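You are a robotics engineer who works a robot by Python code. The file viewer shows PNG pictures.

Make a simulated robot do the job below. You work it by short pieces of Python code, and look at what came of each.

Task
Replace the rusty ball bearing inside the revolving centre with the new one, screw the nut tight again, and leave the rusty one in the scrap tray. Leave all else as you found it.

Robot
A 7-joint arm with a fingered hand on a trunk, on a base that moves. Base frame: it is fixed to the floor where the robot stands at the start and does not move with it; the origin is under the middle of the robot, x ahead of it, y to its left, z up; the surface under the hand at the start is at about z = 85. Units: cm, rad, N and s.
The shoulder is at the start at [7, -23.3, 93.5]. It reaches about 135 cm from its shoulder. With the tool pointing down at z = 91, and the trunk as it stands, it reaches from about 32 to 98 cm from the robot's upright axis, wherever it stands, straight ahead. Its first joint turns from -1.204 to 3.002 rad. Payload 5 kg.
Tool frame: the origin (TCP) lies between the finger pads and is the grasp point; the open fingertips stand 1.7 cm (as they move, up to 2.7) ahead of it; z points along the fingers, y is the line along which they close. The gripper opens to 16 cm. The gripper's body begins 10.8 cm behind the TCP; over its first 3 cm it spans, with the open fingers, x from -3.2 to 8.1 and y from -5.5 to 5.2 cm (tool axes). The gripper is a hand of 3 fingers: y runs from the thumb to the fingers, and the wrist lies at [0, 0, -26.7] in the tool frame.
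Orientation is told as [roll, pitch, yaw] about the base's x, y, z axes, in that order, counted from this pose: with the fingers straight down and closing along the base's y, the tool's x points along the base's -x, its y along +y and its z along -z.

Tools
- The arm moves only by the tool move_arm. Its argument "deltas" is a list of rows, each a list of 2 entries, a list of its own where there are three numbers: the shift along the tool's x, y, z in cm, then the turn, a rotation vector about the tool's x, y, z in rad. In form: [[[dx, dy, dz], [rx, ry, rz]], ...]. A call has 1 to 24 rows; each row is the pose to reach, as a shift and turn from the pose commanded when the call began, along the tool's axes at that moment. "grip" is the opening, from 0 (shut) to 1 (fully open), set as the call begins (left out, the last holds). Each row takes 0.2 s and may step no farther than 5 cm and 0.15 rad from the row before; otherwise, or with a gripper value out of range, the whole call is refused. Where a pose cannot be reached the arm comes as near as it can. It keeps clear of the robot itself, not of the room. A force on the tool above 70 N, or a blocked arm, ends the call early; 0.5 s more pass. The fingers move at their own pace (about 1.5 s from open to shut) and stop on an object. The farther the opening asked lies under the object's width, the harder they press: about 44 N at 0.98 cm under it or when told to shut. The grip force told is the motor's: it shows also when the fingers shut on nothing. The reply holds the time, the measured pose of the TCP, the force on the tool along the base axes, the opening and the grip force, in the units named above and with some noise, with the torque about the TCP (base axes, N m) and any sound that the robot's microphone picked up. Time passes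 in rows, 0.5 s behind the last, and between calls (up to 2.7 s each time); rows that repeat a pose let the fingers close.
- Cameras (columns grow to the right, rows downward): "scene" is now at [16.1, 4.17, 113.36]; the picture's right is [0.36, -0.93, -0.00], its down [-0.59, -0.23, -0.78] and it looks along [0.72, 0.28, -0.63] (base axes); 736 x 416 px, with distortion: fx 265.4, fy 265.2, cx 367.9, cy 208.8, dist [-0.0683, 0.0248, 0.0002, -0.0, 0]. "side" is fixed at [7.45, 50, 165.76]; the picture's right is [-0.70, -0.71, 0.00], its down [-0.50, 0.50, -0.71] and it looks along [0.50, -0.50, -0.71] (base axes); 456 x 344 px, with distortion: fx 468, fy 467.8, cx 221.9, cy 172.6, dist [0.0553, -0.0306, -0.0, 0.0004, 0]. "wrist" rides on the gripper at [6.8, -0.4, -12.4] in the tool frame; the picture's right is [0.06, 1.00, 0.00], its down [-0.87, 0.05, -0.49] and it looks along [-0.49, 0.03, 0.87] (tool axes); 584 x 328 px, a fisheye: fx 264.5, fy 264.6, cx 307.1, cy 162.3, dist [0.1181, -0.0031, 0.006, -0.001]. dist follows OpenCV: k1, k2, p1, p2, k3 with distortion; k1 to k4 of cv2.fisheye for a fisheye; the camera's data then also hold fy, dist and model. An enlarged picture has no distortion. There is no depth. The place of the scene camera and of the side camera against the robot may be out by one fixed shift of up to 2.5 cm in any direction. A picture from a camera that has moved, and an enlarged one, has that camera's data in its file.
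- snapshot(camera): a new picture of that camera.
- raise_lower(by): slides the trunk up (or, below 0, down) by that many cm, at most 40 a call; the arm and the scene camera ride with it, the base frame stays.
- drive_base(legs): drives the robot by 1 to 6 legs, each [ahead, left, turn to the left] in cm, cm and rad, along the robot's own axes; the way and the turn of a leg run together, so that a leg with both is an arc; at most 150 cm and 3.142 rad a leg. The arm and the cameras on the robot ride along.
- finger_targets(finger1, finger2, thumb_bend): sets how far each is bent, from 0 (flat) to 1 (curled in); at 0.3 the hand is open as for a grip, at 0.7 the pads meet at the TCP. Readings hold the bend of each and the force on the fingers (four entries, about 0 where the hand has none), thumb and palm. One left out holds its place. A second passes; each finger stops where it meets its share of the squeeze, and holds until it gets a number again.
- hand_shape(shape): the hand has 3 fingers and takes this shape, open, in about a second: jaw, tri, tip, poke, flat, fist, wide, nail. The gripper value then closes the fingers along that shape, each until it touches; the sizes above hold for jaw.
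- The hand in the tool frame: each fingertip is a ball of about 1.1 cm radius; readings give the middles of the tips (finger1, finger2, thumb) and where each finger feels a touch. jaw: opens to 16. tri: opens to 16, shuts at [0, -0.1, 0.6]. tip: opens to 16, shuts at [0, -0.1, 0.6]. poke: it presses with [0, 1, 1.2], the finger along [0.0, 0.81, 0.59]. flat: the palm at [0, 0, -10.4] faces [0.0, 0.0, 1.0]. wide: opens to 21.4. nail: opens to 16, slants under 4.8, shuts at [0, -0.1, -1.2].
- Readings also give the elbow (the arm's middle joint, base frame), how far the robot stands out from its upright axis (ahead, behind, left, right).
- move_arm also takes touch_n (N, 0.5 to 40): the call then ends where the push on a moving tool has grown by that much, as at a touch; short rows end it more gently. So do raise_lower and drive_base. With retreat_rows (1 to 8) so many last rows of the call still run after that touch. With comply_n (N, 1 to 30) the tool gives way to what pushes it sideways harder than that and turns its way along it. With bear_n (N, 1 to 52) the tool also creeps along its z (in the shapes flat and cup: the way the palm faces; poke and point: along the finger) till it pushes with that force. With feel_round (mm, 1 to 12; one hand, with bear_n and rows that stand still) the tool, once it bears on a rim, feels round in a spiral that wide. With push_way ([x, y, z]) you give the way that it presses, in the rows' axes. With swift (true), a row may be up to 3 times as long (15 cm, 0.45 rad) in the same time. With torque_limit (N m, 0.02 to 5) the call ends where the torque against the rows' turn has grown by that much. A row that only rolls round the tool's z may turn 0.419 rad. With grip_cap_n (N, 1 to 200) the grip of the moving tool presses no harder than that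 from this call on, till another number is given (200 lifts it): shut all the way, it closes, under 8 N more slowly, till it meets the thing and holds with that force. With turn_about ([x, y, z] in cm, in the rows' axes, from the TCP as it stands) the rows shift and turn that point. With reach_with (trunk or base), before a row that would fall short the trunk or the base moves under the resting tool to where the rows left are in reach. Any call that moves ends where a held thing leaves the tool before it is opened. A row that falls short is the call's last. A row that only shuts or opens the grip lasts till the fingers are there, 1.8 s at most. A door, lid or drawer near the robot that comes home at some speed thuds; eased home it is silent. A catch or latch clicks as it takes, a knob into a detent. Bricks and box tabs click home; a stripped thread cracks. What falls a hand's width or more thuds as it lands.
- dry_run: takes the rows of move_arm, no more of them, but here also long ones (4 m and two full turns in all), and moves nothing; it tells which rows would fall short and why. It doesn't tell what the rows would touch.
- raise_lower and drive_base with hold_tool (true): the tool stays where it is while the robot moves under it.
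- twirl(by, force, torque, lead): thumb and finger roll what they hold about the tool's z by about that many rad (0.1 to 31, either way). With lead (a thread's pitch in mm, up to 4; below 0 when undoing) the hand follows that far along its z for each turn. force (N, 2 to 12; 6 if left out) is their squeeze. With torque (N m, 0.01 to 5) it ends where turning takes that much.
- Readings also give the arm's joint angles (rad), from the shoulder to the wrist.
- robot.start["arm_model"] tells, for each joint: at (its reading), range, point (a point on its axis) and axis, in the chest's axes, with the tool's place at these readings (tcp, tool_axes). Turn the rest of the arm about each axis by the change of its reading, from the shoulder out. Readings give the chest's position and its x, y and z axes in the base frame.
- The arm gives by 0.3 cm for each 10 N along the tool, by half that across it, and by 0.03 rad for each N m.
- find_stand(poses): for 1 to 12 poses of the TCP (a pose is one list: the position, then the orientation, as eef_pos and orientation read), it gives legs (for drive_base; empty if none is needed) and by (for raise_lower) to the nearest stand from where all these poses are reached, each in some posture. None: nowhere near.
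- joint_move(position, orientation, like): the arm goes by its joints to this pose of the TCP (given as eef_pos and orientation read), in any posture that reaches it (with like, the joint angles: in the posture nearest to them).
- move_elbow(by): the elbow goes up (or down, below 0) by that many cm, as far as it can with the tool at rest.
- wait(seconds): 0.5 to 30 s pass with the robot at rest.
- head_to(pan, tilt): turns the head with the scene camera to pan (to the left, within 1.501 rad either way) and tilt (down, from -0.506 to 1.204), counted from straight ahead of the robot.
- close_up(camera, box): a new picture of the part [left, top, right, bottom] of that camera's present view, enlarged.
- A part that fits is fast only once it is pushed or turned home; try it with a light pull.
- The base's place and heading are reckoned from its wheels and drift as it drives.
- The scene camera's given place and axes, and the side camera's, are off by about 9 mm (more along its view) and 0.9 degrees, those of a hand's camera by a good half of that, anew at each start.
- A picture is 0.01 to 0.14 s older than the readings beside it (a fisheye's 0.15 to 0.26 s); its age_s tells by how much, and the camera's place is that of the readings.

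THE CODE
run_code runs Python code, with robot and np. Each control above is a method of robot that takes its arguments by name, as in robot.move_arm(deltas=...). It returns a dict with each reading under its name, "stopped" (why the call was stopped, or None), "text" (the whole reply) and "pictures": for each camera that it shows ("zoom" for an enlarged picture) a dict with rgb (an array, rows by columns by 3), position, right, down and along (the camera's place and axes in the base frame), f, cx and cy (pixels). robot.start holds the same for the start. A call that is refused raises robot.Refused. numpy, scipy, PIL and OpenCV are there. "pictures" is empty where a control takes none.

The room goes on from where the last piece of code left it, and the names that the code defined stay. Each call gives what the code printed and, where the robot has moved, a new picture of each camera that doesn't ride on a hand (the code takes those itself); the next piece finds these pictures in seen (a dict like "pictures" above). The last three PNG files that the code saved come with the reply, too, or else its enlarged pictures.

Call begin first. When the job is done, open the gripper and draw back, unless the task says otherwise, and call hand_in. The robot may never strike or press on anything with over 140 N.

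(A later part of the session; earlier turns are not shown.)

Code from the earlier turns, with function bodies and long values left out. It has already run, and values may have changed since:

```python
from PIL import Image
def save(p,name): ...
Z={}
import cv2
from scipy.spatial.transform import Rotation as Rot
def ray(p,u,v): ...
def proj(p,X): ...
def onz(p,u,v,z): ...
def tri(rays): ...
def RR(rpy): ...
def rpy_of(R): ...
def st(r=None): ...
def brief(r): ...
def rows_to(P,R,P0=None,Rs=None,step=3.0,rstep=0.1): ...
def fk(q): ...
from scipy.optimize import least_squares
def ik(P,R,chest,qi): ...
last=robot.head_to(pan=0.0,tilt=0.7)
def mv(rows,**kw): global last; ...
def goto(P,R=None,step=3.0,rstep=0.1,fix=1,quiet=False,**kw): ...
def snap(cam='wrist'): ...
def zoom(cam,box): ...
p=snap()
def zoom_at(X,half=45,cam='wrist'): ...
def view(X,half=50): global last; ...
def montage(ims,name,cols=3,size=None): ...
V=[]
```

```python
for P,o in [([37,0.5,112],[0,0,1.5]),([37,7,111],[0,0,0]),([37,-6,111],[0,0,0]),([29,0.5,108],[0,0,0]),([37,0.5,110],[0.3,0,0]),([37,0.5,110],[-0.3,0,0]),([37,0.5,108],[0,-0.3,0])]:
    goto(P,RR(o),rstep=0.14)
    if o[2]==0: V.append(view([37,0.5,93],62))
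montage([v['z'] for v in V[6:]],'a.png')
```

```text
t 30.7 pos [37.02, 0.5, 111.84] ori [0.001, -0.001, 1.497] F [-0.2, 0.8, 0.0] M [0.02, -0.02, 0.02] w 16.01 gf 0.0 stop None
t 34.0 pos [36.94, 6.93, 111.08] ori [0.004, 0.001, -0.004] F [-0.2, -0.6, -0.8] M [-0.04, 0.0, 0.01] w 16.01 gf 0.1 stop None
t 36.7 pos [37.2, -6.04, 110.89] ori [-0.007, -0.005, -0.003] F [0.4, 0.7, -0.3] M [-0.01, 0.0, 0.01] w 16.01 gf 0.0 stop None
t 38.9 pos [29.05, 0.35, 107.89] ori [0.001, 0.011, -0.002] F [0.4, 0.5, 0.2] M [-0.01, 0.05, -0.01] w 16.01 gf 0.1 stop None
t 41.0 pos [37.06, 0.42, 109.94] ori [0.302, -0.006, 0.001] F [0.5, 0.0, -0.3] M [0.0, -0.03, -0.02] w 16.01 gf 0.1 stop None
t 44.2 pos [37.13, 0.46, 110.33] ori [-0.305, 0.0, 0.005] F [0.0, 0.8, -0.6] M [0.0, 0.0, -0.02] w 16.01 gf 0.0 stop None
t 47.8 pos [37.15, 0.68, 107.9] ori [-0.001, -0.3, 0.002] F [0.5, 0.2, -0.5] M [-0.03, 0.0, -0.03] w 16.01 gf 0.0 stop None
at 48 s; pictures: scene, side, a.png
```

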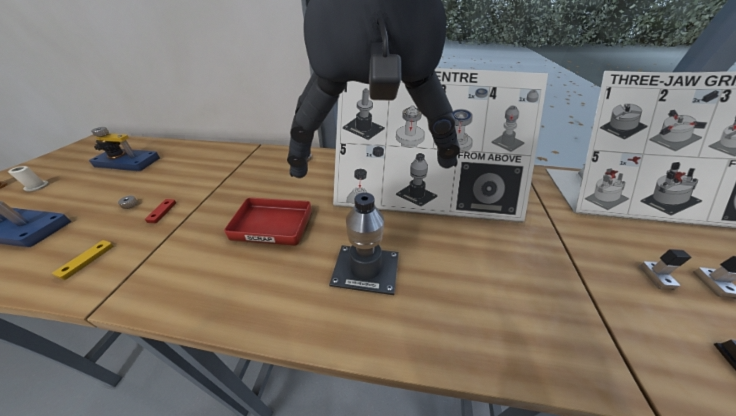

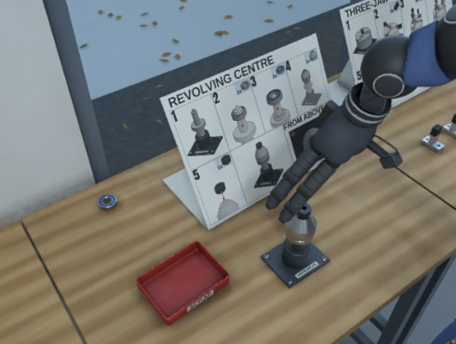

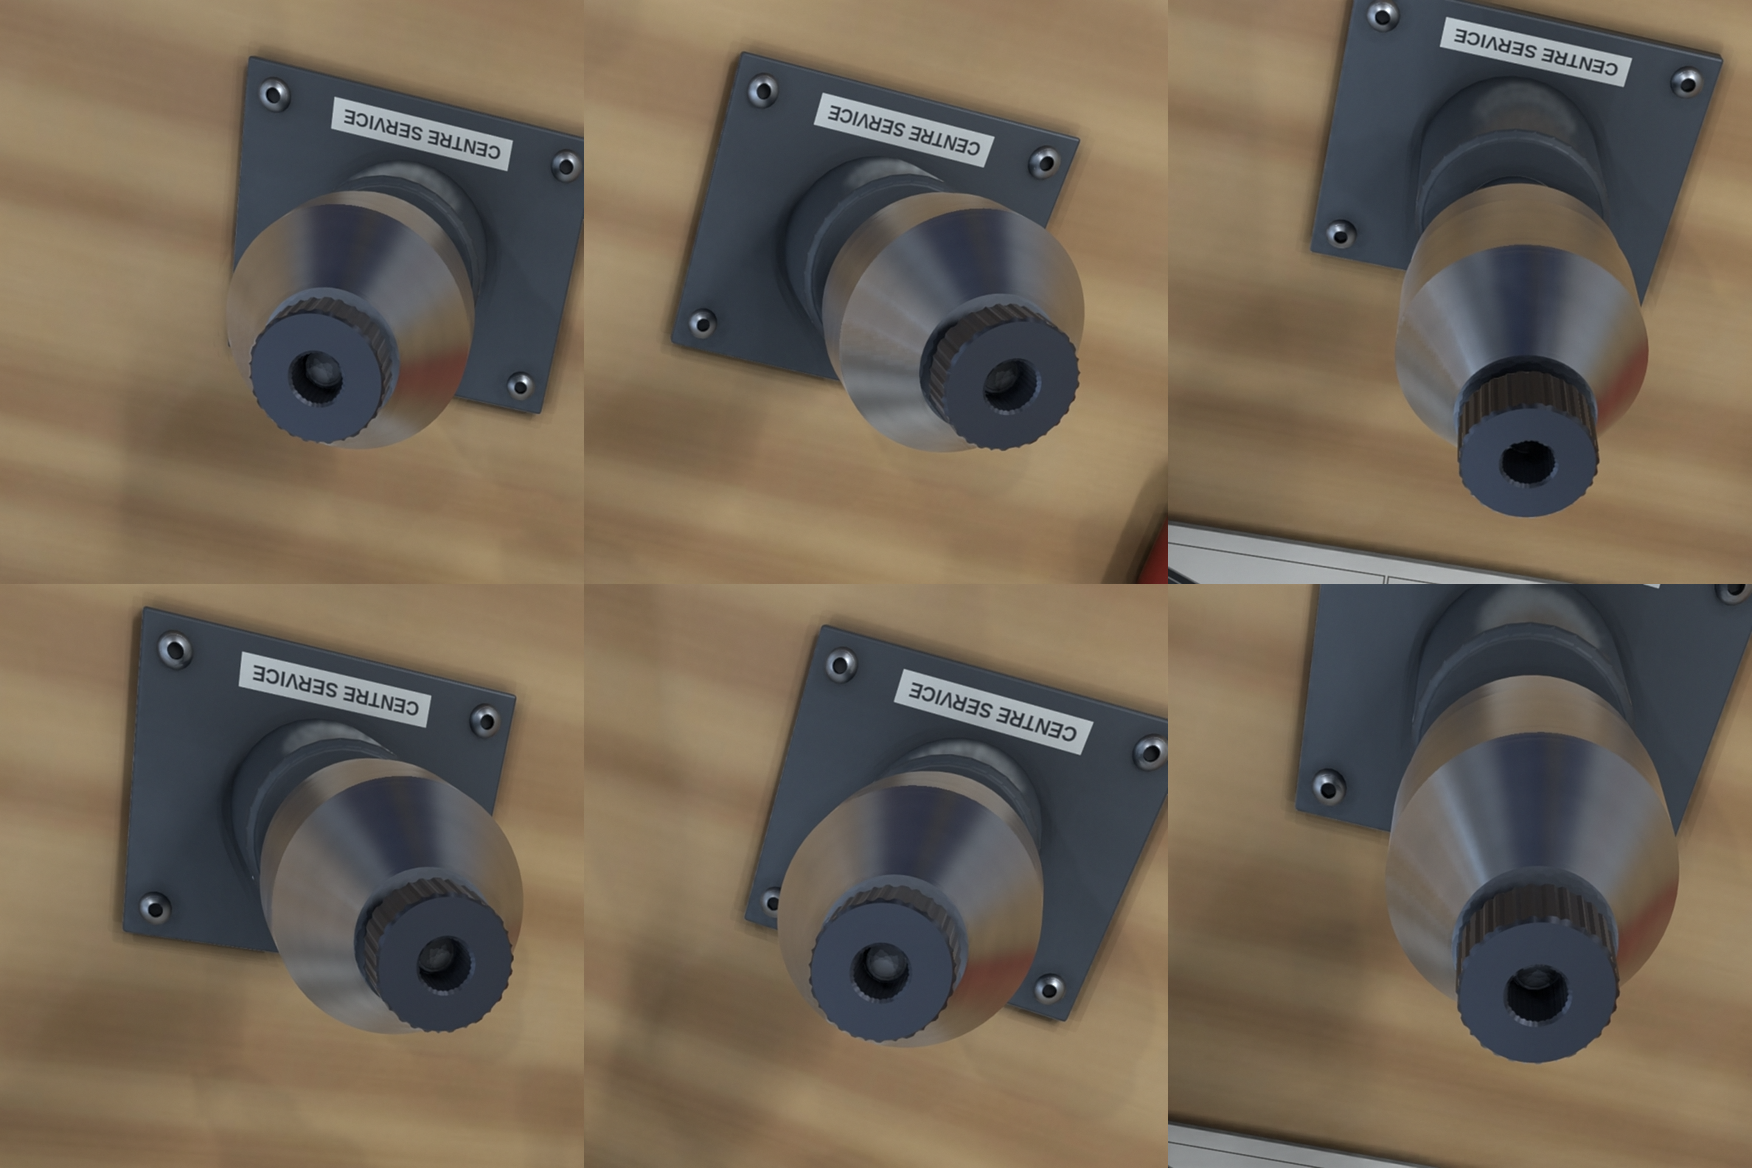

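```python
obs=[{'A':(209,25),'B':(558,114),'C':(160,308),'N':(385,383)},
{'A':(715,139),'D':(1155,180),'N':(970,306)},
{'B':(1682,312),'C':(1279,156),'N':(1498,424)},
{'A':(446,682),'C':(173,606),'N':(263,1008)},
{'A':(1038,819),'D':(603,751),'N':(795,957)},
{'C':(1609,642),'A':(1550,920),'B':(1222,861),'N':(1383,904)},
{'A':(273,95),'B':(566,166),'D':(520,386),'N':(316,377)},
{'A':(763,91),'B':(1046,163),'C':(703,324),'N':(1012,383)},
{'A':(1383,16),'B':(1688,84),'C':(1341,236),'N':(1528,464)},
{'A':(175,650),'B':(486,721),'C':(155,910),'N':(445,966)},
{'A':(840,665),'B':(1151,753),'D':(1049,990),'N':(880,973)},
{'C':(1328,790),'N':(1537,996)}]
obs=[{k:(u%584,v%584) for k,(u,v) in o.items()} for o in obs]
# nominal camera in tool frame
for v in V[:4]:
    p=v['z'];print(v['R'].T@(p['position']-v['P']), (v['R'].T@np.array([p['right'],p['down'],p['along']]).T).T.ravel())
Cn=np.mean([v['R'].T@(v['z']['position']-v['P']) for v in V],0)
An=Rot.from_matrix([v['R'].T@np.array([v['z']['right'],v['z']['down'],v['z']['along']]).T for v in V]).mean().as_matrix()
def corr(p,x=None):
    if x is None: x=CAL
    A=np.array([p['right'],p['down'],p['along']]).T
    Rt=A@An.T
    q=dict(p); q['position']=p['position']+Rt@x[:3]
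    A2=A@Rot.from_rotvec(x[3:6]).as_matrix()
    q['right'],q['down'],q['along']=A2.T
    return q
names='ABCDN'
def res(x):
    out=[]
    for v,o in zip(V,obs):
        q=corr(v['z'],x[:6])
        for k,uv in o.items():
            i=names.index(k); out+=list(proj(q,x[6+3*i:9+3*i])[0]-uv)
    return np.r_[out,x[:3]/0.5*2,x[3:6]/0.01*2]
x0=np.r_[np.zeros(6),33,-3.5,86,34,5,86,40,-4,86,41,4,86,37,0.3,101]
s=least_squares(res,x0); CAL=s.x[:6]
print(CAL,'\n',s.x[6:].reshape(-1,3),np.sqrt(np.mean(s.fun[:-6]**2)))
print(s.fun.round(1))
print(np.sqrt(np.diag(np.linalg.inv(s.jac.T@s.jac)))*2)
print(s.x[6:18].reshape(-1,3).mean(0))
```

```text
[  6.742  -0.307 -12.423] [ 0.064  0.998 -0.001 -0.869  0.055 -0.491 -0.49   0.033  0.871]
[  6.898  -0.387 -12.366] [ 0.061  0.998 -0.001 -0.868  0.053 -0.493 -0.492  0.031  0.87 ]
[  6.822  -0.404 -12.463] [ 0.064  0.998 -0.002 -0.869  0.054 -0.491 -0.49   0.033  0.871]
[  6.732  -0.538 -12.322] [ 0.063  0.998  0.001 -0.869  0.056 -0.491 -0.49   0.03   0.871]
[-0.921 -0.11   0.04  -0.007  0.004 -0.006] 
 [[ 33.23   -2.039  85.803]
 [ 34.605   6.993  86.027]
 [ 40.257  -3.163  86.136]
 [ 41.818   5.958  85.541]
 [ 37.452   1.934 101.184]] 2.480462116989818
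[-0.2 -1.5  0.  -2.5 -1.7 -1.4 -1.9 -2.9 -1.7  2.1 -0.1  0.5 -3.3  3.2  0.2  2.7 -0.6  2.9  0.   5.   2.1  0.7  3.9  0.4  1.1  3.4 -0.1  2.7  0.3
 -0.   1.9  4.1  1.8 -1.9 -0.8 -5.6  1.4 -1.9 -0.6 -7.5 -2.4 -2.8 -2.5 -2.9  0.1 -0.5 -4.9 -1.9 -3.1  1.3 -3.6  0.4 -2.8  0.8 -6.2  3.1  3.8  0.2
  3.9  1.1  1.9  2.1  5.6  0.6  1.5  0.6  2.4  0.7  0.5 -0.1  1.6  0.8 -0.1  0.9 -0.8 -0.4  0.6  0.5 -1.4 -1.2  1.5 -1.8  2.9 -4.5 -3.7 -0.4  0.2
 -1.4  0.7 -1.2]
[0.055 0.035 0.06  0.002 0.001 0.002 0.021 0.021 0.125 0.025 0.033 0.134 0.031 0.023 0.137 0.045 0.037 0.208 0.013 0.013 0.07 ]
[37.478  1.937 85.877]
at 48 s; pictures: none, as the robot has not moved
```

```python
AX=np.array([37.46,1.935])
goto([29,2,103],RR([0,-0.7,0]),rstep=0.14)
v=view([37.46,1.93,96],75); V.append(v)
def draw_circles(p,circs,ax=None,scale=2):
    ax=AX if ax is None else ax
    im=cv2.resize(p['rgb'],None,fx=scale,fy=scale,interpolation=cv2.INTER_CUBIC).copy()
    t=np.linspace(0,2*np.pi,72)
    for r,z in circs:
        uv=proj(p,np.c_[ax[0]+r*np.cos(t),ax[1]+r*np.sin(t),z+0*t])
        for a in uv: cv2.circle(im,(int(round((a[0]+.5)*scale-.5)),int(round((a[1]+.5)*scale-.5))),1,(0,255,0),-1)
    return im
q=corr(v['z'])
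Image.fromarray(draw_circles(q,[(1.3,101.18),(1.3,100),(2.7,96.5),(2.7,94)])).save('a.png')
```

```text
t 49.6 pos [32.82, 1.51, 105.44] ori [0.002, -0.505, -0.009] F [-0.5, 0.3, 0.1] M [0.02, -0.03, 0.0] w 16.01 gf 0.0 stop None
at 50 s; pictures: scene, side, a.png
```

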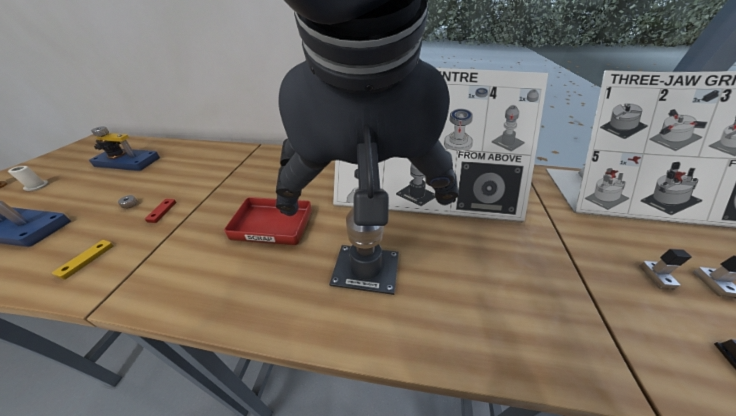

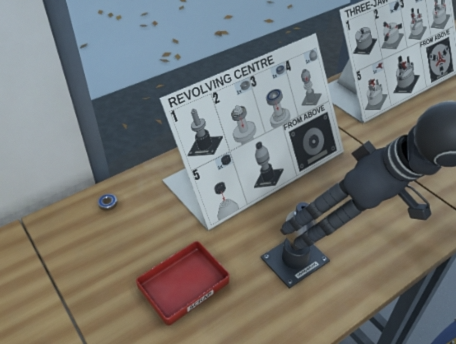

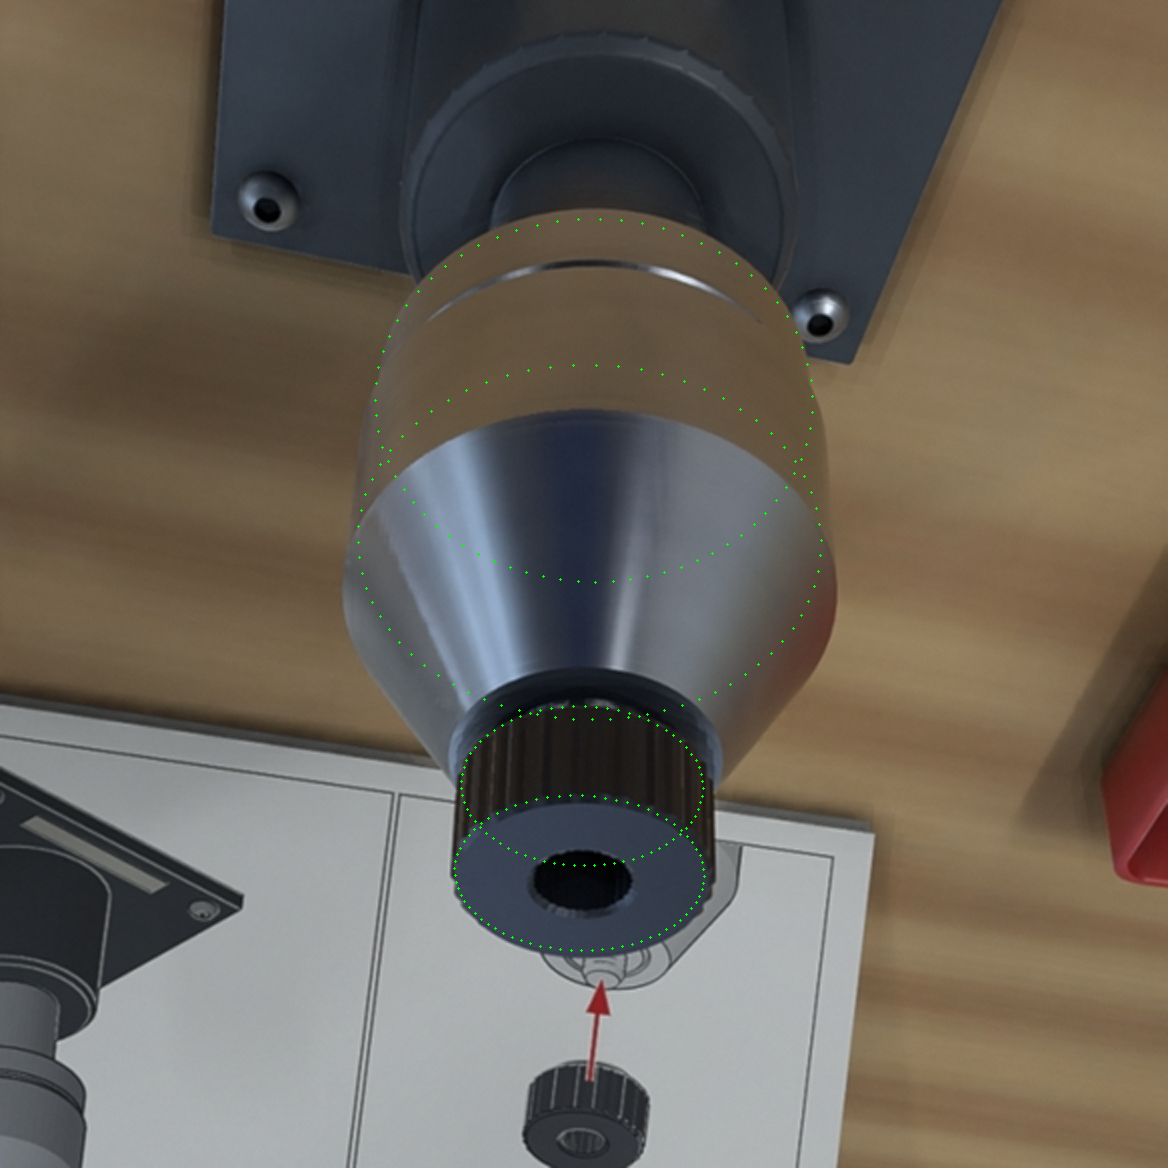

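```python
print(last['text'])
r=goto([36,2,109],RR([0,-0.3,0]),fix=0)
r=goto([37.46,1.935,109],RR([0,0,0]),fix=2)
hold=lambda n=1:[[[0,0,0],[0,0,0]]]*n
for sh in ['tip','tri','nail']:
    last=robot.hand_shape(shape=sh)
    for g in [0.45,0.35,0.26,0.17]:
        r=mv(hold(),grip=g); print(sh,g,r['width'],r['fingertips'],r['bend'])
    p=snap(); Z[sh]=p
montage([Z[s] for s in ['tip','tri','nail']],'a.png',cols=2)
```

```text
time: 50.1
eef_pos: [32.82, 1.5, 105.44]
orientation: [0.002, -0.505, -0.009]
wrist_force: [-0.6, -0.3, 0.5]
mean force: [0.0, 0.23, -0.18]
moment: [0.0, -0.03, 0.01]
width: 16.01
grasp_force: 0.0
shape: jaw
bend: [0.3, 0.3, 0.3]
finger forces: [0.0, 0.0, 0.1, 0.0, 0.1, 0.0]
fingertips: [[1.5, 9.01, 0.6], [-1.57, 8.97, 0.6], [-0.01, -9.2, 0.45]]
joint angles: [2.71, 0.339, -1.545, 2.506, -1.194, 0.534, 2.285]
elbow: [22.0, -38.46, 152.82]
trunk travel left (down, up): [-42.5, 51.5]
robot x, y, heading: [-8.15, 0.28, -0.003]
stands out: [43.8, 28.0, 28.0, 47.3]
chest position: [-7.45, -0.14, 103.4]
chest axes: [[1.0, 0.0003, -0.0022], [-0.0003, 1.0, 0.0025], [0.0022, -0.0024, 1.0]]
head pan, tilt: [0.0, 0.698]
t 51.2 pos [36.06, 2.11, 108.93] ori [0.005, -0.3, 0.003] F [-0.1, 0.3, 0.6] M [0.0, 0.0, 0.01] w 16.01 gf 0.0 stop None
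t 53.5 pos [37.66, 2.06, 109.12] ori [-0.004, 0.003, 0.002] F [0.8, -0.2, 0.0] M [0.04, -0.03, 0.0] w 16.01 gf 0.1 stop None
tip 0.45 7.12 [[1.51, 4.58, 0.66], [-1.47, 4.62, 0.74], [0.02, -4.84, 0.52]] [0.52, 0.52, 0.52]
tip 0.35 5.13 [[1.51, 3.56, 0.54], [-1.5, 3.58, 0.56], [0.02, -3.61, 0.35]] [0.57, 0.57, 0.58]
tip 0.26 4.03 [[1.54, 3.09, 0.72], [-1.47, 3.14, 0.74], [0.01, -3.07, 0.56]] [0.6, 0.6, 0.6]
tip 0.17 2.51 [[1.48, 2.23, 0.62], [-1.45, 2.18, 0.54], [-0.05, -2.29, 0.37]] [0.64, 0.64, 0.64]
tri 0.45 7.11 [[1.56, 4.58, 0.56], [-1.48, 4.61, 0.59], [-0.06, -4.79, 0.57]] [0.52, 0.52, 0.52]
tri 0.35 5.44 [[1.52, 3.75, 0.64], [-1.52, 3.84, 0.52], [0.0, -3.85, 0.46]] [0.56, 0.56, 0.57]
tri 0.26 3.69 [[1.56, 2.72, 0.47], [-1.59, 2.75, 0.52], [0.08, -2.59, 0.25]] [0.62, 0.62, 0.61]
tri 0.17 2.55 [[1.56, 2.38, 0.61], [-1.58, 2.39, 0.59], [0.01, -2.3, 0.37]] [0.63, 0.63, 0.64]
nail 0.45 7.17 [[1.5, 4.44, 0.6], [-1.51, 4.47, 0.63], [-0.06, -4.67, 0.54]] [0.53, 0.53, 0.53]
nail 0.35 5.57 [[1.5, 3.78, -0.56], [-1.46, 3.82, -0.62], [-0.02, -3.87, -0.72]] [0.59, 0.58, 0.44]
nail 0.26 3.94 [[1.5, 2.9, -1.35], [-1.5, 2.86, -1.24], [0.06, -3.09, -1.31]] [0.66, 0.66, 0.5]
nail 0.17 2.49 [[1.54, 2.31, -1.16], [-1.53, 2.34, -1.2], [0.04, -2.48, -1.42]] [0.69, 0.69, 0.54]
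at 73 s; pictures: scene, side, a.png
```

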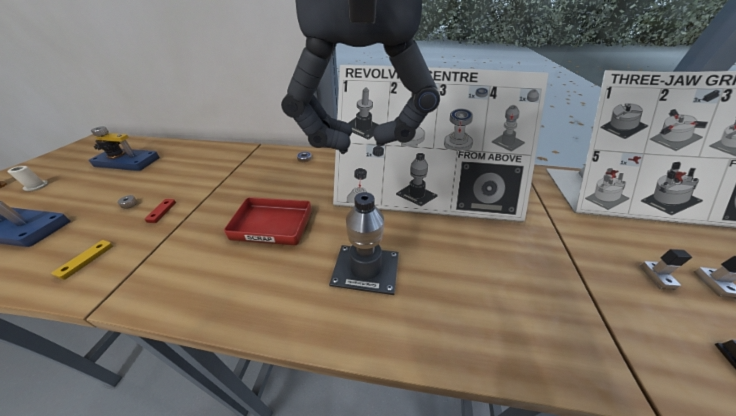

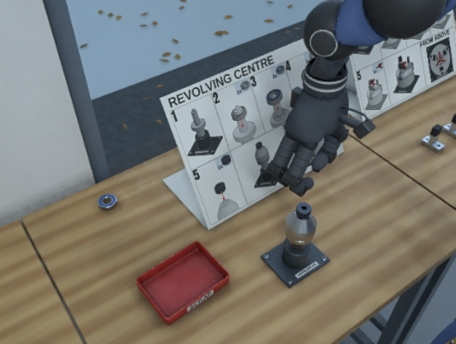

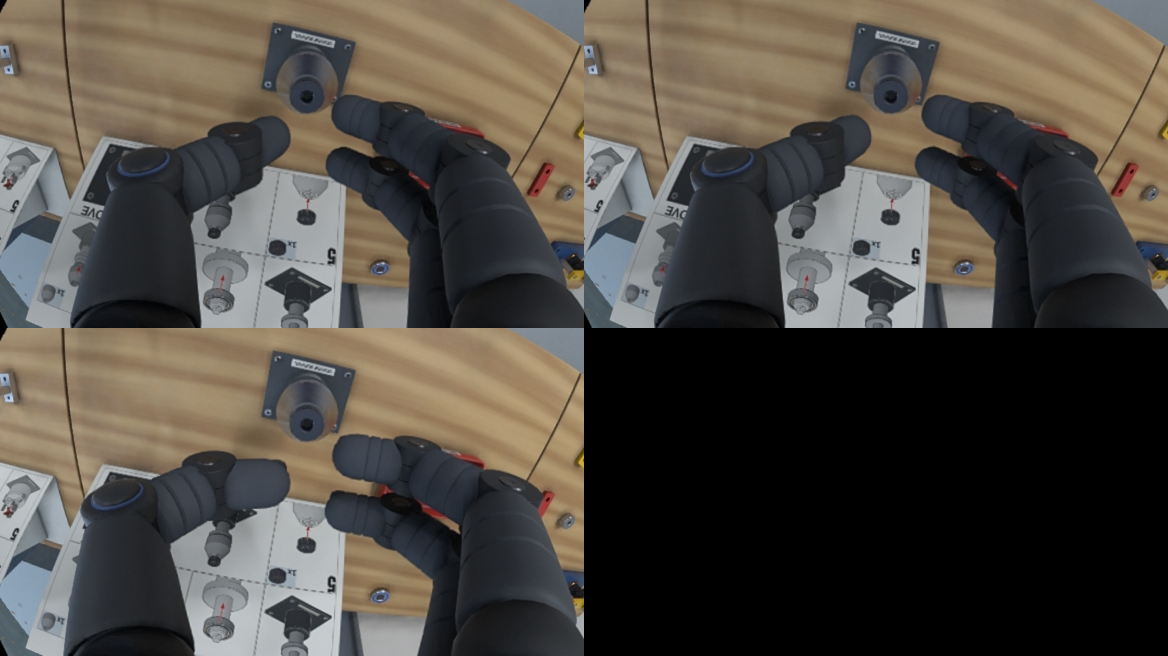

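```python
last=robot.hand_shape(shape='tip')
mv(hold(),grip=0.3)
def meas(n=3):
    global last
    Ps=[];Os=[]
    for i in range(n):
        last=robot.wait(seconds=0.5); Ps.append(last['eef_pos']);Os.append(last['orientation'])
    return np.array(Ps),np.array(Os)
a,b=meas(5);print(a,b)
for d in [[.1,0,0],[.1,0,0],[.1,0,0],[-.1,0,0],[-.1,0,0],[-.1,0,0],[0,.1,0],[0,.1,0],[0,.1,0],[0,-.1,0],[0,-.1,0],[0,-.1,0],[0,0,0],[0,0,0],[0,0,1],[0,0,-1]]:
    r=mv([[d,[0,0,0]]]); print(d,r['eef_pos'],r['orientation'],r['joint angles'],r['chest position'])
```

```text
[[ 37.65   2.03 109.12]
 [ 37.65   2.03 109.12]
 [ 37.65   2.03 109.12]
 [ 37.65   2.03 109.12]
 [ 37.65   2.03 109.12]] [[-0.004  0.001  0.002]
 [-0.004  0.001  0.002]
 [-0.004  0.001  0.002]
 [-0.004  0.001  0.002]
 [-0.004  0.001  0.002]]
[0.1, 0, 0] [37.53, 1.94, 109.13] [-0.004, 0.001, 0.002] [2.562, 0.401, -1.686, 2.159, -1.236, 0.904, 1.861] [-7.37, -0.33, 103.51]
[0.1, 0, 0] [37.4, 1.96, 108.99] [-0.004, 0.001, 0.002] [2.56, 0.403, -1.684, 2.161, -1.234, 0.904, 1.864] [-7.37, -0.33, 103.5]
[0.1, 0, 0] [37.3, 1.98, 108.96] [-0.004, 0.001, 0.002] [2.56, 0.403, -1.681, 2.164, -1.234, 0.904, 1.868] [-7.37, -0.33, 103.51]
[-0.1, 0, 0] [37.29, 2.07, 109.01] [-0.004, 0.001, 0.002] [2.56, 0.403, -1.684, 2.162, -1.234, 0.904, 1.864] [-7.37, -0.33, 103.51]
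[-0.1, 0, 0] [37.53, 2.01, 108.97] [-0.004, 0.001, 0.002] [2.56, 0.403, -1.686, 2.161, -1.236, 0.904, 1.861] [-7.37, -0.33, 103.51]
[-0.1, 0, 0] [37.6, 2.07, 108.97] [-0.004, 0.001, 0.002] [2.559, 0.401, -1.686, 2.157, -1.236, 0.902, 1.859] [-7.37, -0.32, 103.51]
[0, 0.1, 0] [37.63, 2.06, 108.88] [-0.004, 0.001, 0.002] [2.557, 0.4, -1.686, 2.157, -1.236, 0.901, 1.861] [-7.37, -0.32, 103.5]
[0, 0.1, 0] [37.75, 2.12, 108.99] [-0.004, 0.001, 0.002] [2.559, 0.398, -1.686, 2.155, -1.236, 0.902, 1.861] [-7.37, -0.33, 103.51]
[0, 0.1, 0] [37.75, 2.11, 108.99] [-0.004, 0.001, 0.002] [2.559, 0.398, -1.686, 2.155, -1.236, 0.902, 1.861] [-7.37, -0.33, 103.51]
[0, -0.1, 0] [37.49, 2.21, 108.97] [-0.004, 0.001, 0.002] [2.559, 0.398, -1.684, 2.157, -1.236, 0.902, 1.862] [-7.37, -0.32, 103.51]
[0, -0.1, 0] [37.51, 2.08, 108.93] [-0.002, 0.001, 0.002] [2.559, 0.401, -1.684, 2.159, -1.237, 0.902, 1.861] [-7.37, -0.33, 103.51]
[0, -0.1, 0] [37.56, 1.96, 109.04] [-0.002, 0.001, 0.002] [2.559, 0.403, -1.684, 2.159, -1.237, 0.902, 1.859] [-7.37, -0.33, 103.51]
[0, 0, 0] [37.56, 1.98, 109.03] [-0.004, 0.001, 0.002] [2.559, 0.403, -1.684, 2.159, -1.237, 0.902, 1.859] [-7.37, -0.32, 103.51]
[0, 0, 0] [37.56, 1.97, 109.03] [-0.004, 0.001, 0.002] [2.559, 0.403, -1.684, 2.159, -1.237, 0.902, 1.859] [-7.37, -0.33, 103.51]
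[0, 0, 1] [37.48, 1.87, 108.11] [-0.004, 0.003, 0.002] [2.545, 0.403, -1.682, 2.173, -1.232, 0.887, 1.873] [-7.33, -0.33, 103.5]
[0, 0, -1] [37.51, 1.95, 109.03] [-0.002, 0.001, 0.002] [2.564, 0.403, -1.691, 2.159, -1.232, 0.904, 1.857] [-7.42, -0.23, 103.32]
at 86 s; pictures: scene, side
```

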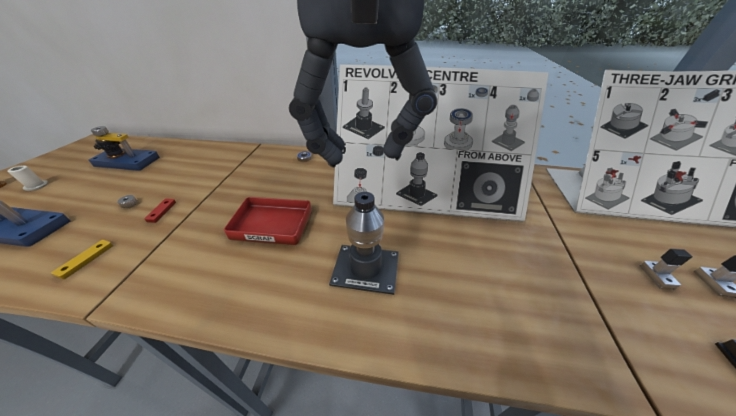

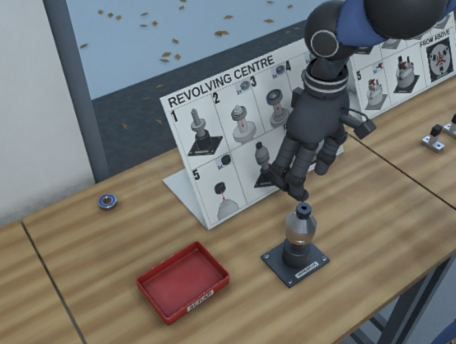

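```python
Pc=np.array([37.56,1.99,109.01]); Rc=RR([-0.003,0.001,0.002])
def sync():
    global Pc,Rc
    Pc,Rc=st()
def go(P=None,R=None,step=3.0,rstep=0.12,quiet=False,extra=0,**kw):
    global Pc,Rc
    P=Pc.copy() if P is None else np.array(P,float); R=Rc.copy() if R is None else R
    while True:
        rows=rows_to(P,R,Pc,Rc,step=step,rstep=rstep)
        done=len(rows)<=24
        rows=rows[:24]
        if done: rows=(rows+[rows[-1]]*extra)[:24]
        r=mv(rows,**kw)
        if r['stopped'] or 'bear_n' in kw or 'comply_n' in kw:
            sync(); break
        Pc=Pc+Rc@np.array(rows[-1][0]); Rc=Rc@Rot.from_rotvec(rows[-1][1]).as_matrix()
        if done: break
    p,Rm=st()
    if not quiet: brief(r); print('   cmd',Pc,rpy_of(Rc),'err',p-Pc)
    return r
def tcp_for(ax,z,yaw,off):
    R=RR([0,0,yaw]); return np.r_[ax,z]-R@np.array([off[0],off[1],0]),R
OFFN=np.array([0,0.2])
go(*tcp_for(AX,103.5,0,OFFN),step=2)
v=view([*AX,101.2],60);q=corr(v['z'])
Image.fromarray(draw_circles(q,[(1.35,101.18)])).save('a.png')
print(last['fingertips'])
```

```text
t 87.1 pos [37.6, 1.67, 103.42] ori [0.006, -0.004, 0.001] F [0.1, 0.4, 0.0] M [0.0, -0.01, -0.02] w 4.77 gf 0.2 stop None
   cmd [ 37.46    1.735 103.5  ] [0. 0. 0.] err [ 0.14  -0.065 -0.08 ]
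[[1.51, 3.47, 0.58], [-1.55, 3.41, 0.59], [-0.09, -3.67, 0.55]]
at 88 s; pictures: scene, side, a.png
```

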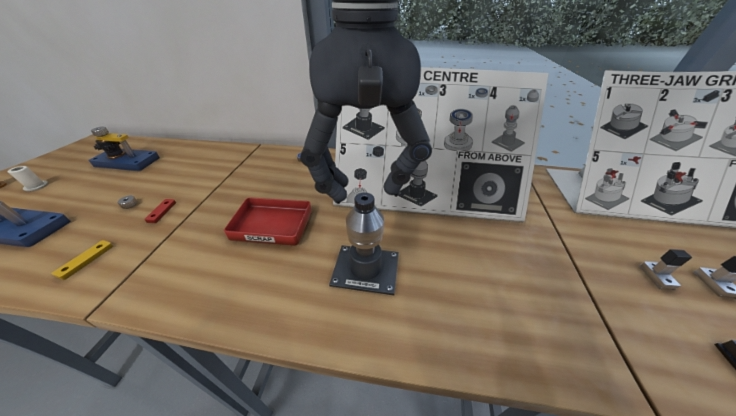

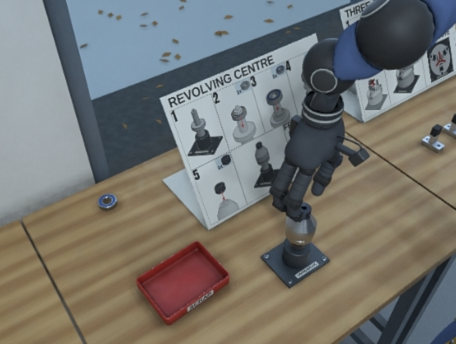

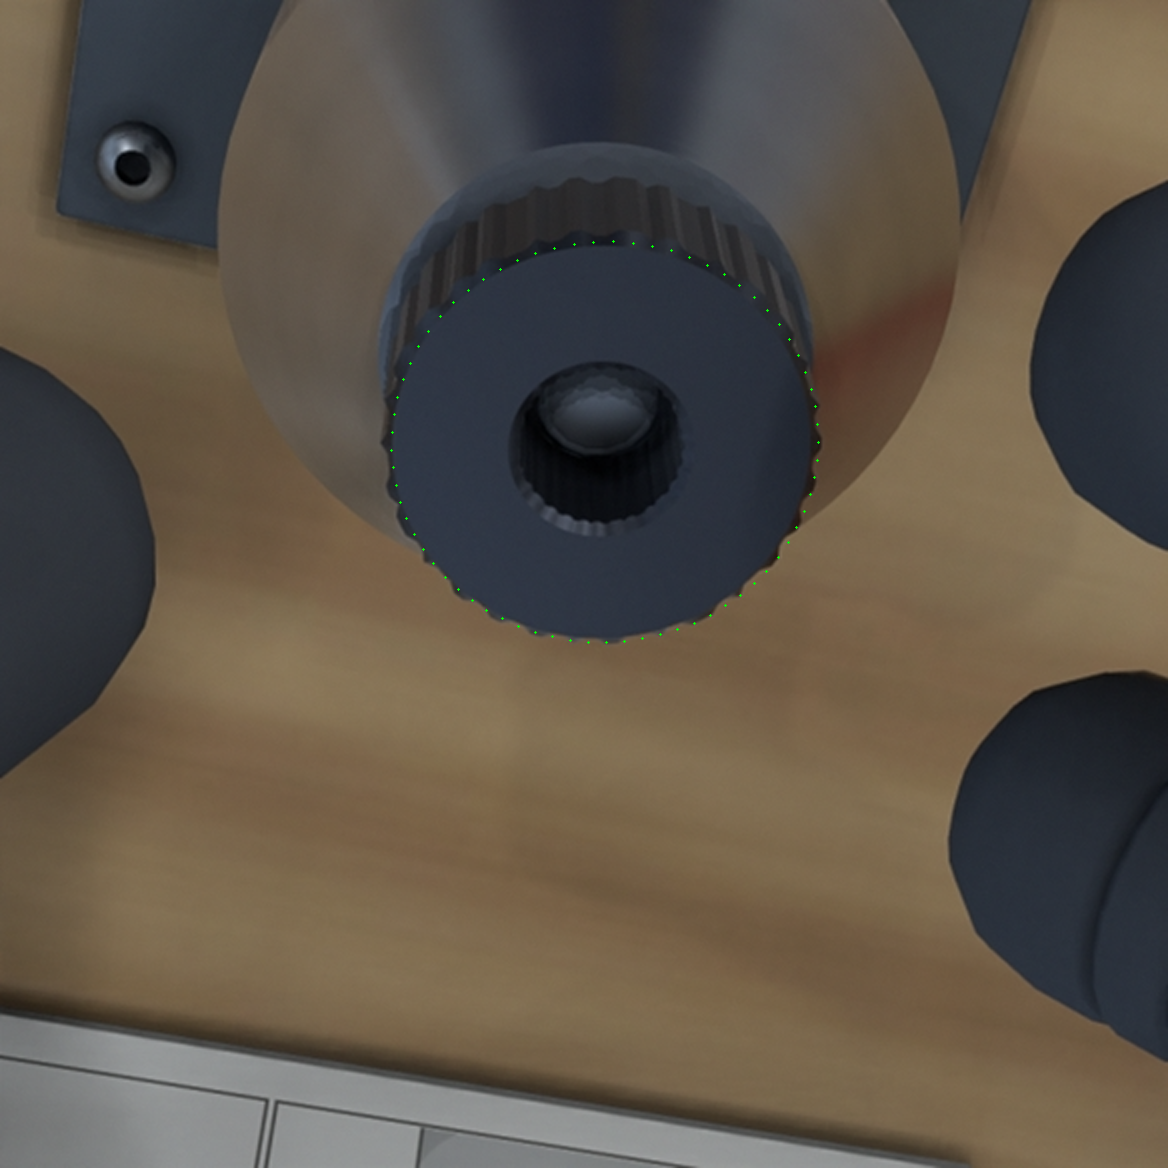

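```python
go(*tcp_for(AX,101.25,0,OFFN),step=0.8,touch_n=6)
r=mv(hold(3),grip=0.0,grip_cap_n=10)
last=robot.wait(seconds=1); print(last['text'])
p=snap(); z=zoom('wrist',[220,60,400,240]); save(z,'a.png')
z=zoom('scene',[320,170,410,260]); save(z,'b.png')
```

```text
t 88.9 pos [37.53, 1.89, 101.19] ori [0.006, -0.004, 0.001] F [0.9, 0.5, -0.1] M [0.0, 0.02, 0.01] w 4.77 gf 0.1 stop None
   cmd [ 37.46    1.735 101.25 ] [0. 0. 0.] err [ 0.07   0.155 -0.06 ]
time: 92.0
eef_pos: [37.51, 1.76, 101.28]
orientation: [0.006, -0.004, 0.001]
wrist_force: [0.7, 0.1, -0.3]
mean force: [0.55, -0.34, 0.04]
moment: [0.0, 0.0, 0.0]
width: 1.88
grasp_force: 8.1
shape: tip
bend: [0.66, 0.67, 0.64]
finger forces: [3.5, 2.9, 0.0, 0.0, 6.5, 0.0]
fingertips: [[1.46, 1.83, 0.57], [-1.49, 1.61, 0.59], [0.03, -2.23, 0.37]]
touch: [[0.94, 1.1, 0.6], [-0.81, 1.19, 0.6], [0.12, -1.21, 0.53]]
joint angles: [2.456, 0.408, -1.691, 2.271, -1.168, 0.752, 1.972]
elbow: [33.56, -41.93, 143.99]
trunk travel left (down, up): [-42.5, 51.5]
robot x, y, heading: [-8.15, 0.28, -0.003]
stands out: [51.5, 28.0, 28.0, 50.6]
chest position: [-7.4, -0.2, 103.56]
chest axes: [[1.0, 0.0002, -0.0033], [-0.0002, 1.0, 0.0027], [0.0033, -0.0027, 1.0]]
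head pan, tilt: [0.0, 0.698]
at 92 s; pictures: scene, side, a.png, b.png
```

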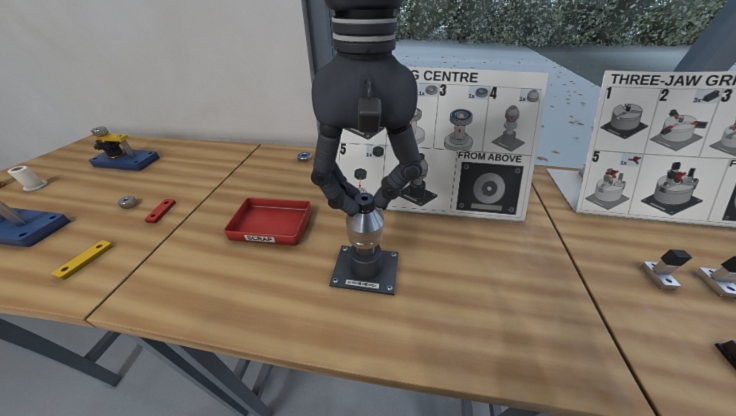

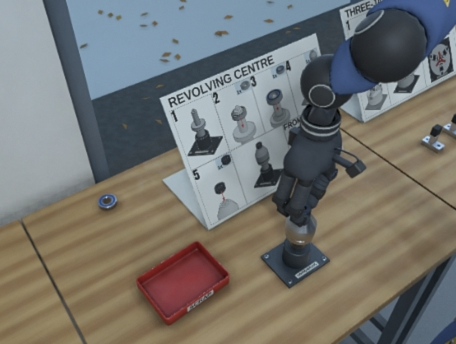

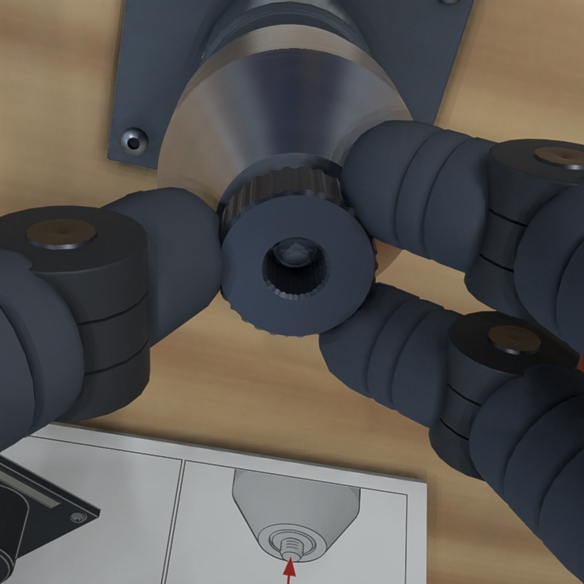

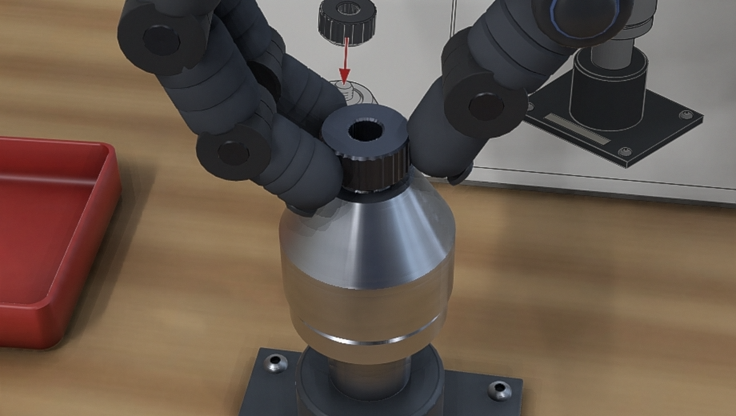

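```python
ref_nut_w=zoom('wrist',[220,60,400,240]); ref_nut_s=zoom('scene',[335,180,395,240])
OFFN=np.array([0.02,0.15])
r=mv(hold(3),grip=0.0,grip_cap_n=35); brief(r); print(r['finger forces'],r['fingertips'],r.get('touch'))
yaw=0
for i in range(8):
    yaw+=0.04
    r=go(*tcp_for(AX,101.25,yaw,OFFN),quiet=True)
    print(round(yaw,2),r['orientation'],r['wrist_force'],r['moment'],r['finger forces'],r['stopped'], [l for l in r['text'].split('\n') if 'sound' in l or 'hear' in l])
z=zoom('wrist',[220,60,400,240]); montage([ref_nut_w,z],'a.png',cols=2)
```

```text
t 92.6 pos [37.52, 1.74, 101.24] ori [0.006, -0.004, 0.001] F [0.7, -1.7, 0.0] M [0.05, 0.01, -0.01] w 1.8 gf 28.5 stop None
[14.2, 11.5, 0.0, 0.0, 25.0, 0.1] [[1.46, 1.7, 0.67], [-1.54, 1.63, 0.46], [-0.04, -2.05, 0.37]] [[1.08, 1.1, 0.62], [-0.98, 1.12, 0.68], [0.1, -1.26, 0.4]]
0.04 [0.011, -0.006, 0.033] [0.5, 0.4, -0.5] [0.06, 0.01, -0.11] [16.9, 15.7, 0.0, 0.1, 29.2, 0.0] None []
0.08 [0.005, -0.002, 0.071] [0.6, 0.2, -2.7] [0.08, 0.03, -0.27] [17.4, 17.1, 0.0, 0.1, 29.4, 0.0] None []
0.12 [0.008, -0.002, 0.108] [0.7, 1.4, -3.4] [0.06, -0.02, -0.28] [18.1, 17.8, 0.0, 0.0, 29.7, 0.1] None []
0.16 [0.009, -0.003, 0.146] [3.2, -2.9, -0.9] [0.0, 0.0, -0.3] [16.9, 18.9, 0.0, 0.0, 31.9, 0.0] None []
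0.2 [0.004, -0.007, 0.183] [4.0, -1.4, -4.4] [0.05, -0.02, -0.3] [17.0, 19.4, 0.0, 0.0, 31.5, 0.1] None []
0.24 [0.005, -0.007, 0.229] [3.5, -2.7, -2.8] [-0.01, 0.01, -0.28] [16.6, 18.8, 0.0, 0.1, 32.3, 0.1] None []
0.28 [0.007, -0.004, 0.265] [3.8, -0.8, -3.3] [0.02, 0.02, -0.23] [17.5, 18.6, 0.1, 0.0, 31.3, 0.1] None []
0.32 [0.001, -0.002, 0.31] [3.1, -0.1, -0.5] [0.01, -0.02, -0.22] [18.4, 17.3, 0.1, 0.0, 30.9, 0.0] None []
at 97 s; pictures: scene, side, a.png
```

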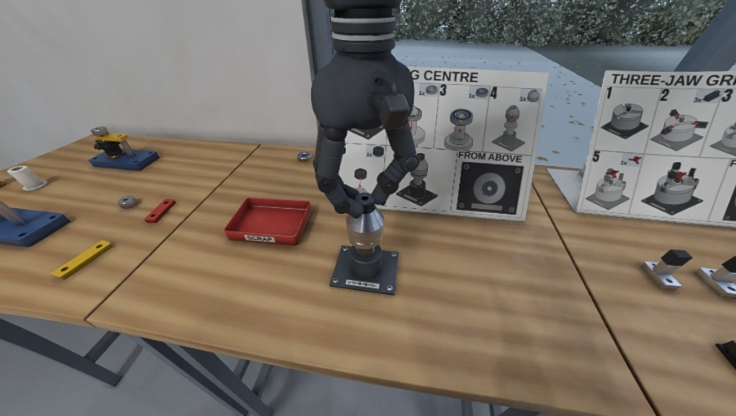

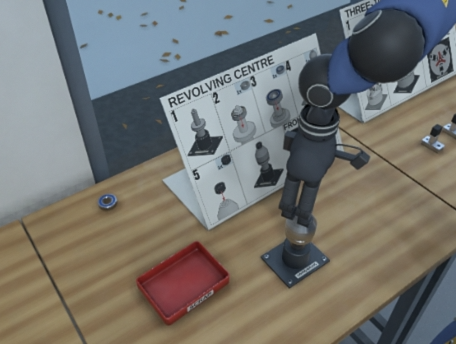

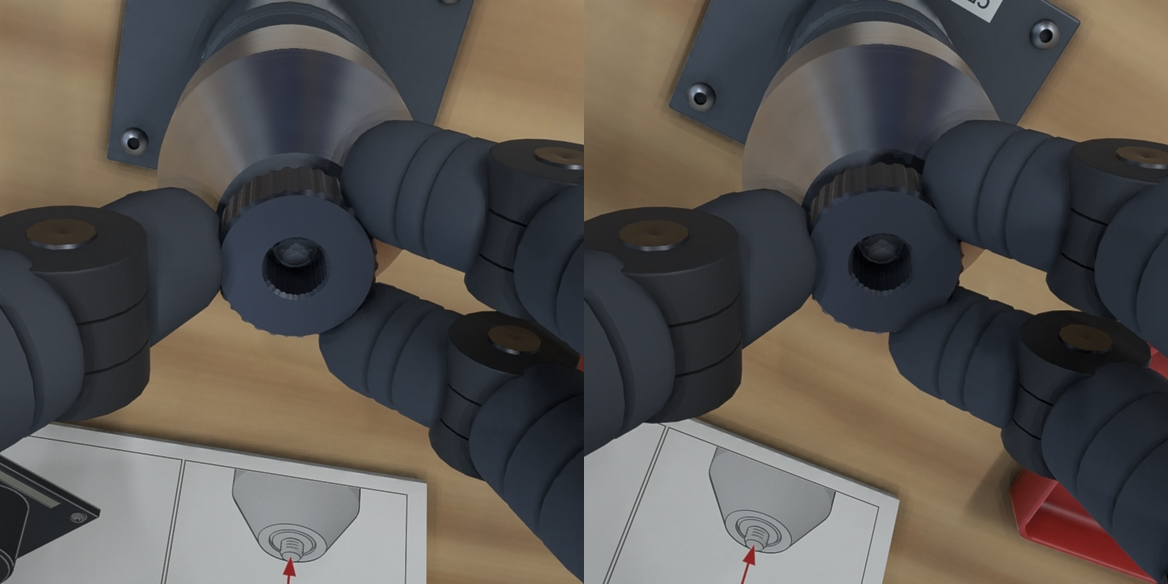

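```python
def extra(r):
    keys=['time','eef_pos','orientation','wrist_force','mean force','moment','width','grasp_force','shape','bend','finger forces','fingertips','touch','joint angles','elbow','joints allow','trunk travel','robot x','stands out','chest','head pan']
    return [l for l in r['text'].split('\n') if not any(l.startswith(k) for k in keys)]
zc=101.25
for i in range(10):
    yaw+=0.12
    r=go(*tcp_for(AX,zc+0.125*yaw/6.283,yaw,OFFN),quiet=True)
    print(round(yaw,2),r['eef_pos'],r['orientation'],r['wrist_force'],r['moment'],r['finger forces'],r['stopped'],extra(r))
z=zoom('wrist',[220,60,400,240]); montage([ref_nut_w,z],'a.png',cols=2)
```

```text
0.44 [37.64, 1.81, 101.21] [0.007, -0.002, 0.432] [5.2, 0.6, -2.4] [-0.01, -0.01, -0.11] [18.1, 17.2, 0.1, 0.0, 30.5, 0.0] None []
0.56 [37.67, 1.84, 101.2] [0.003, -0.005, 0.558] [-0.7, 1.4, 0.0] [0.04, 0.02, -0.06] [20.7, 15.6, 0.0, 0.0, 30.1, 0.0] None []
0.68 [37.7, 1.84, 101.08] [0.0, -0.008, 0.679] [0.5, 1.2, -0.3] [0.07, 0.01, -0.06] [22.5, 18.3, 0.0, 0.1, 30.5, 0.1] None []
0.8 [37.7, 1.85, 101.08] [0.004, -0.007, 0.797] [0.0, -0.1, 0.1] [0.05, 0.07, -0.03] [22.0, 13.2, 0.0, 0.1, 29.1, 0.1] None []
0.92 [37.7, 1.86, 101.09] [0.003, -0.003, 0.917] [-1.4, 2.9, -0.7] [0.04, 0.03, -0.05] [23.1, 14.4, 0.0, 0.0, 29.1, 0.1] None []
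1.04 [37.7, 1.88, 101.1] [0.004, -0.01, 1.038] [-1.2, 3.1, 0.3] [0.03, 0.06, -0.07] [23.5, 15.4, 0.0, 0.1, 29.0, 0.0] None []
1.16 [37.69, 1.98, 101.22] [0.001, -0.006, 1.157] [-1.9, 2.1, 0.1] [0.02, 0.06, -0.05] [23.9, 14.5, 0.1, 0.0, 29.2, 0.0] None []
1.28 [37.67, 2.01, 101.23] [0.001, -0.009, 1.275] [-1.5, 2.1, -0.4] [0.04, 0.01, -0.01] [23.9, 13.6, 0.1, 0.0, 28.3, 0.0] None []
1.4 [37.58, 2.09, 101.16] [0.003, -0.003, 1.397] [0.1, -1.0, -0.3] [0.0, 0.03, -0.04] [24.0, 12.9, 0.0, 0.0, 29.6, 0.0] None []
1.52 [37.6, 2.1, 101.17] [0.004, -0.005, 1.519] [-4.4, -0.1, -0.2] [0.02, 0.1, -0.03] [26.1, 14.0, 0.1, 0.0, 27.9, 0.0] None []
at 104 s; pictures: scene, side, a.png
```

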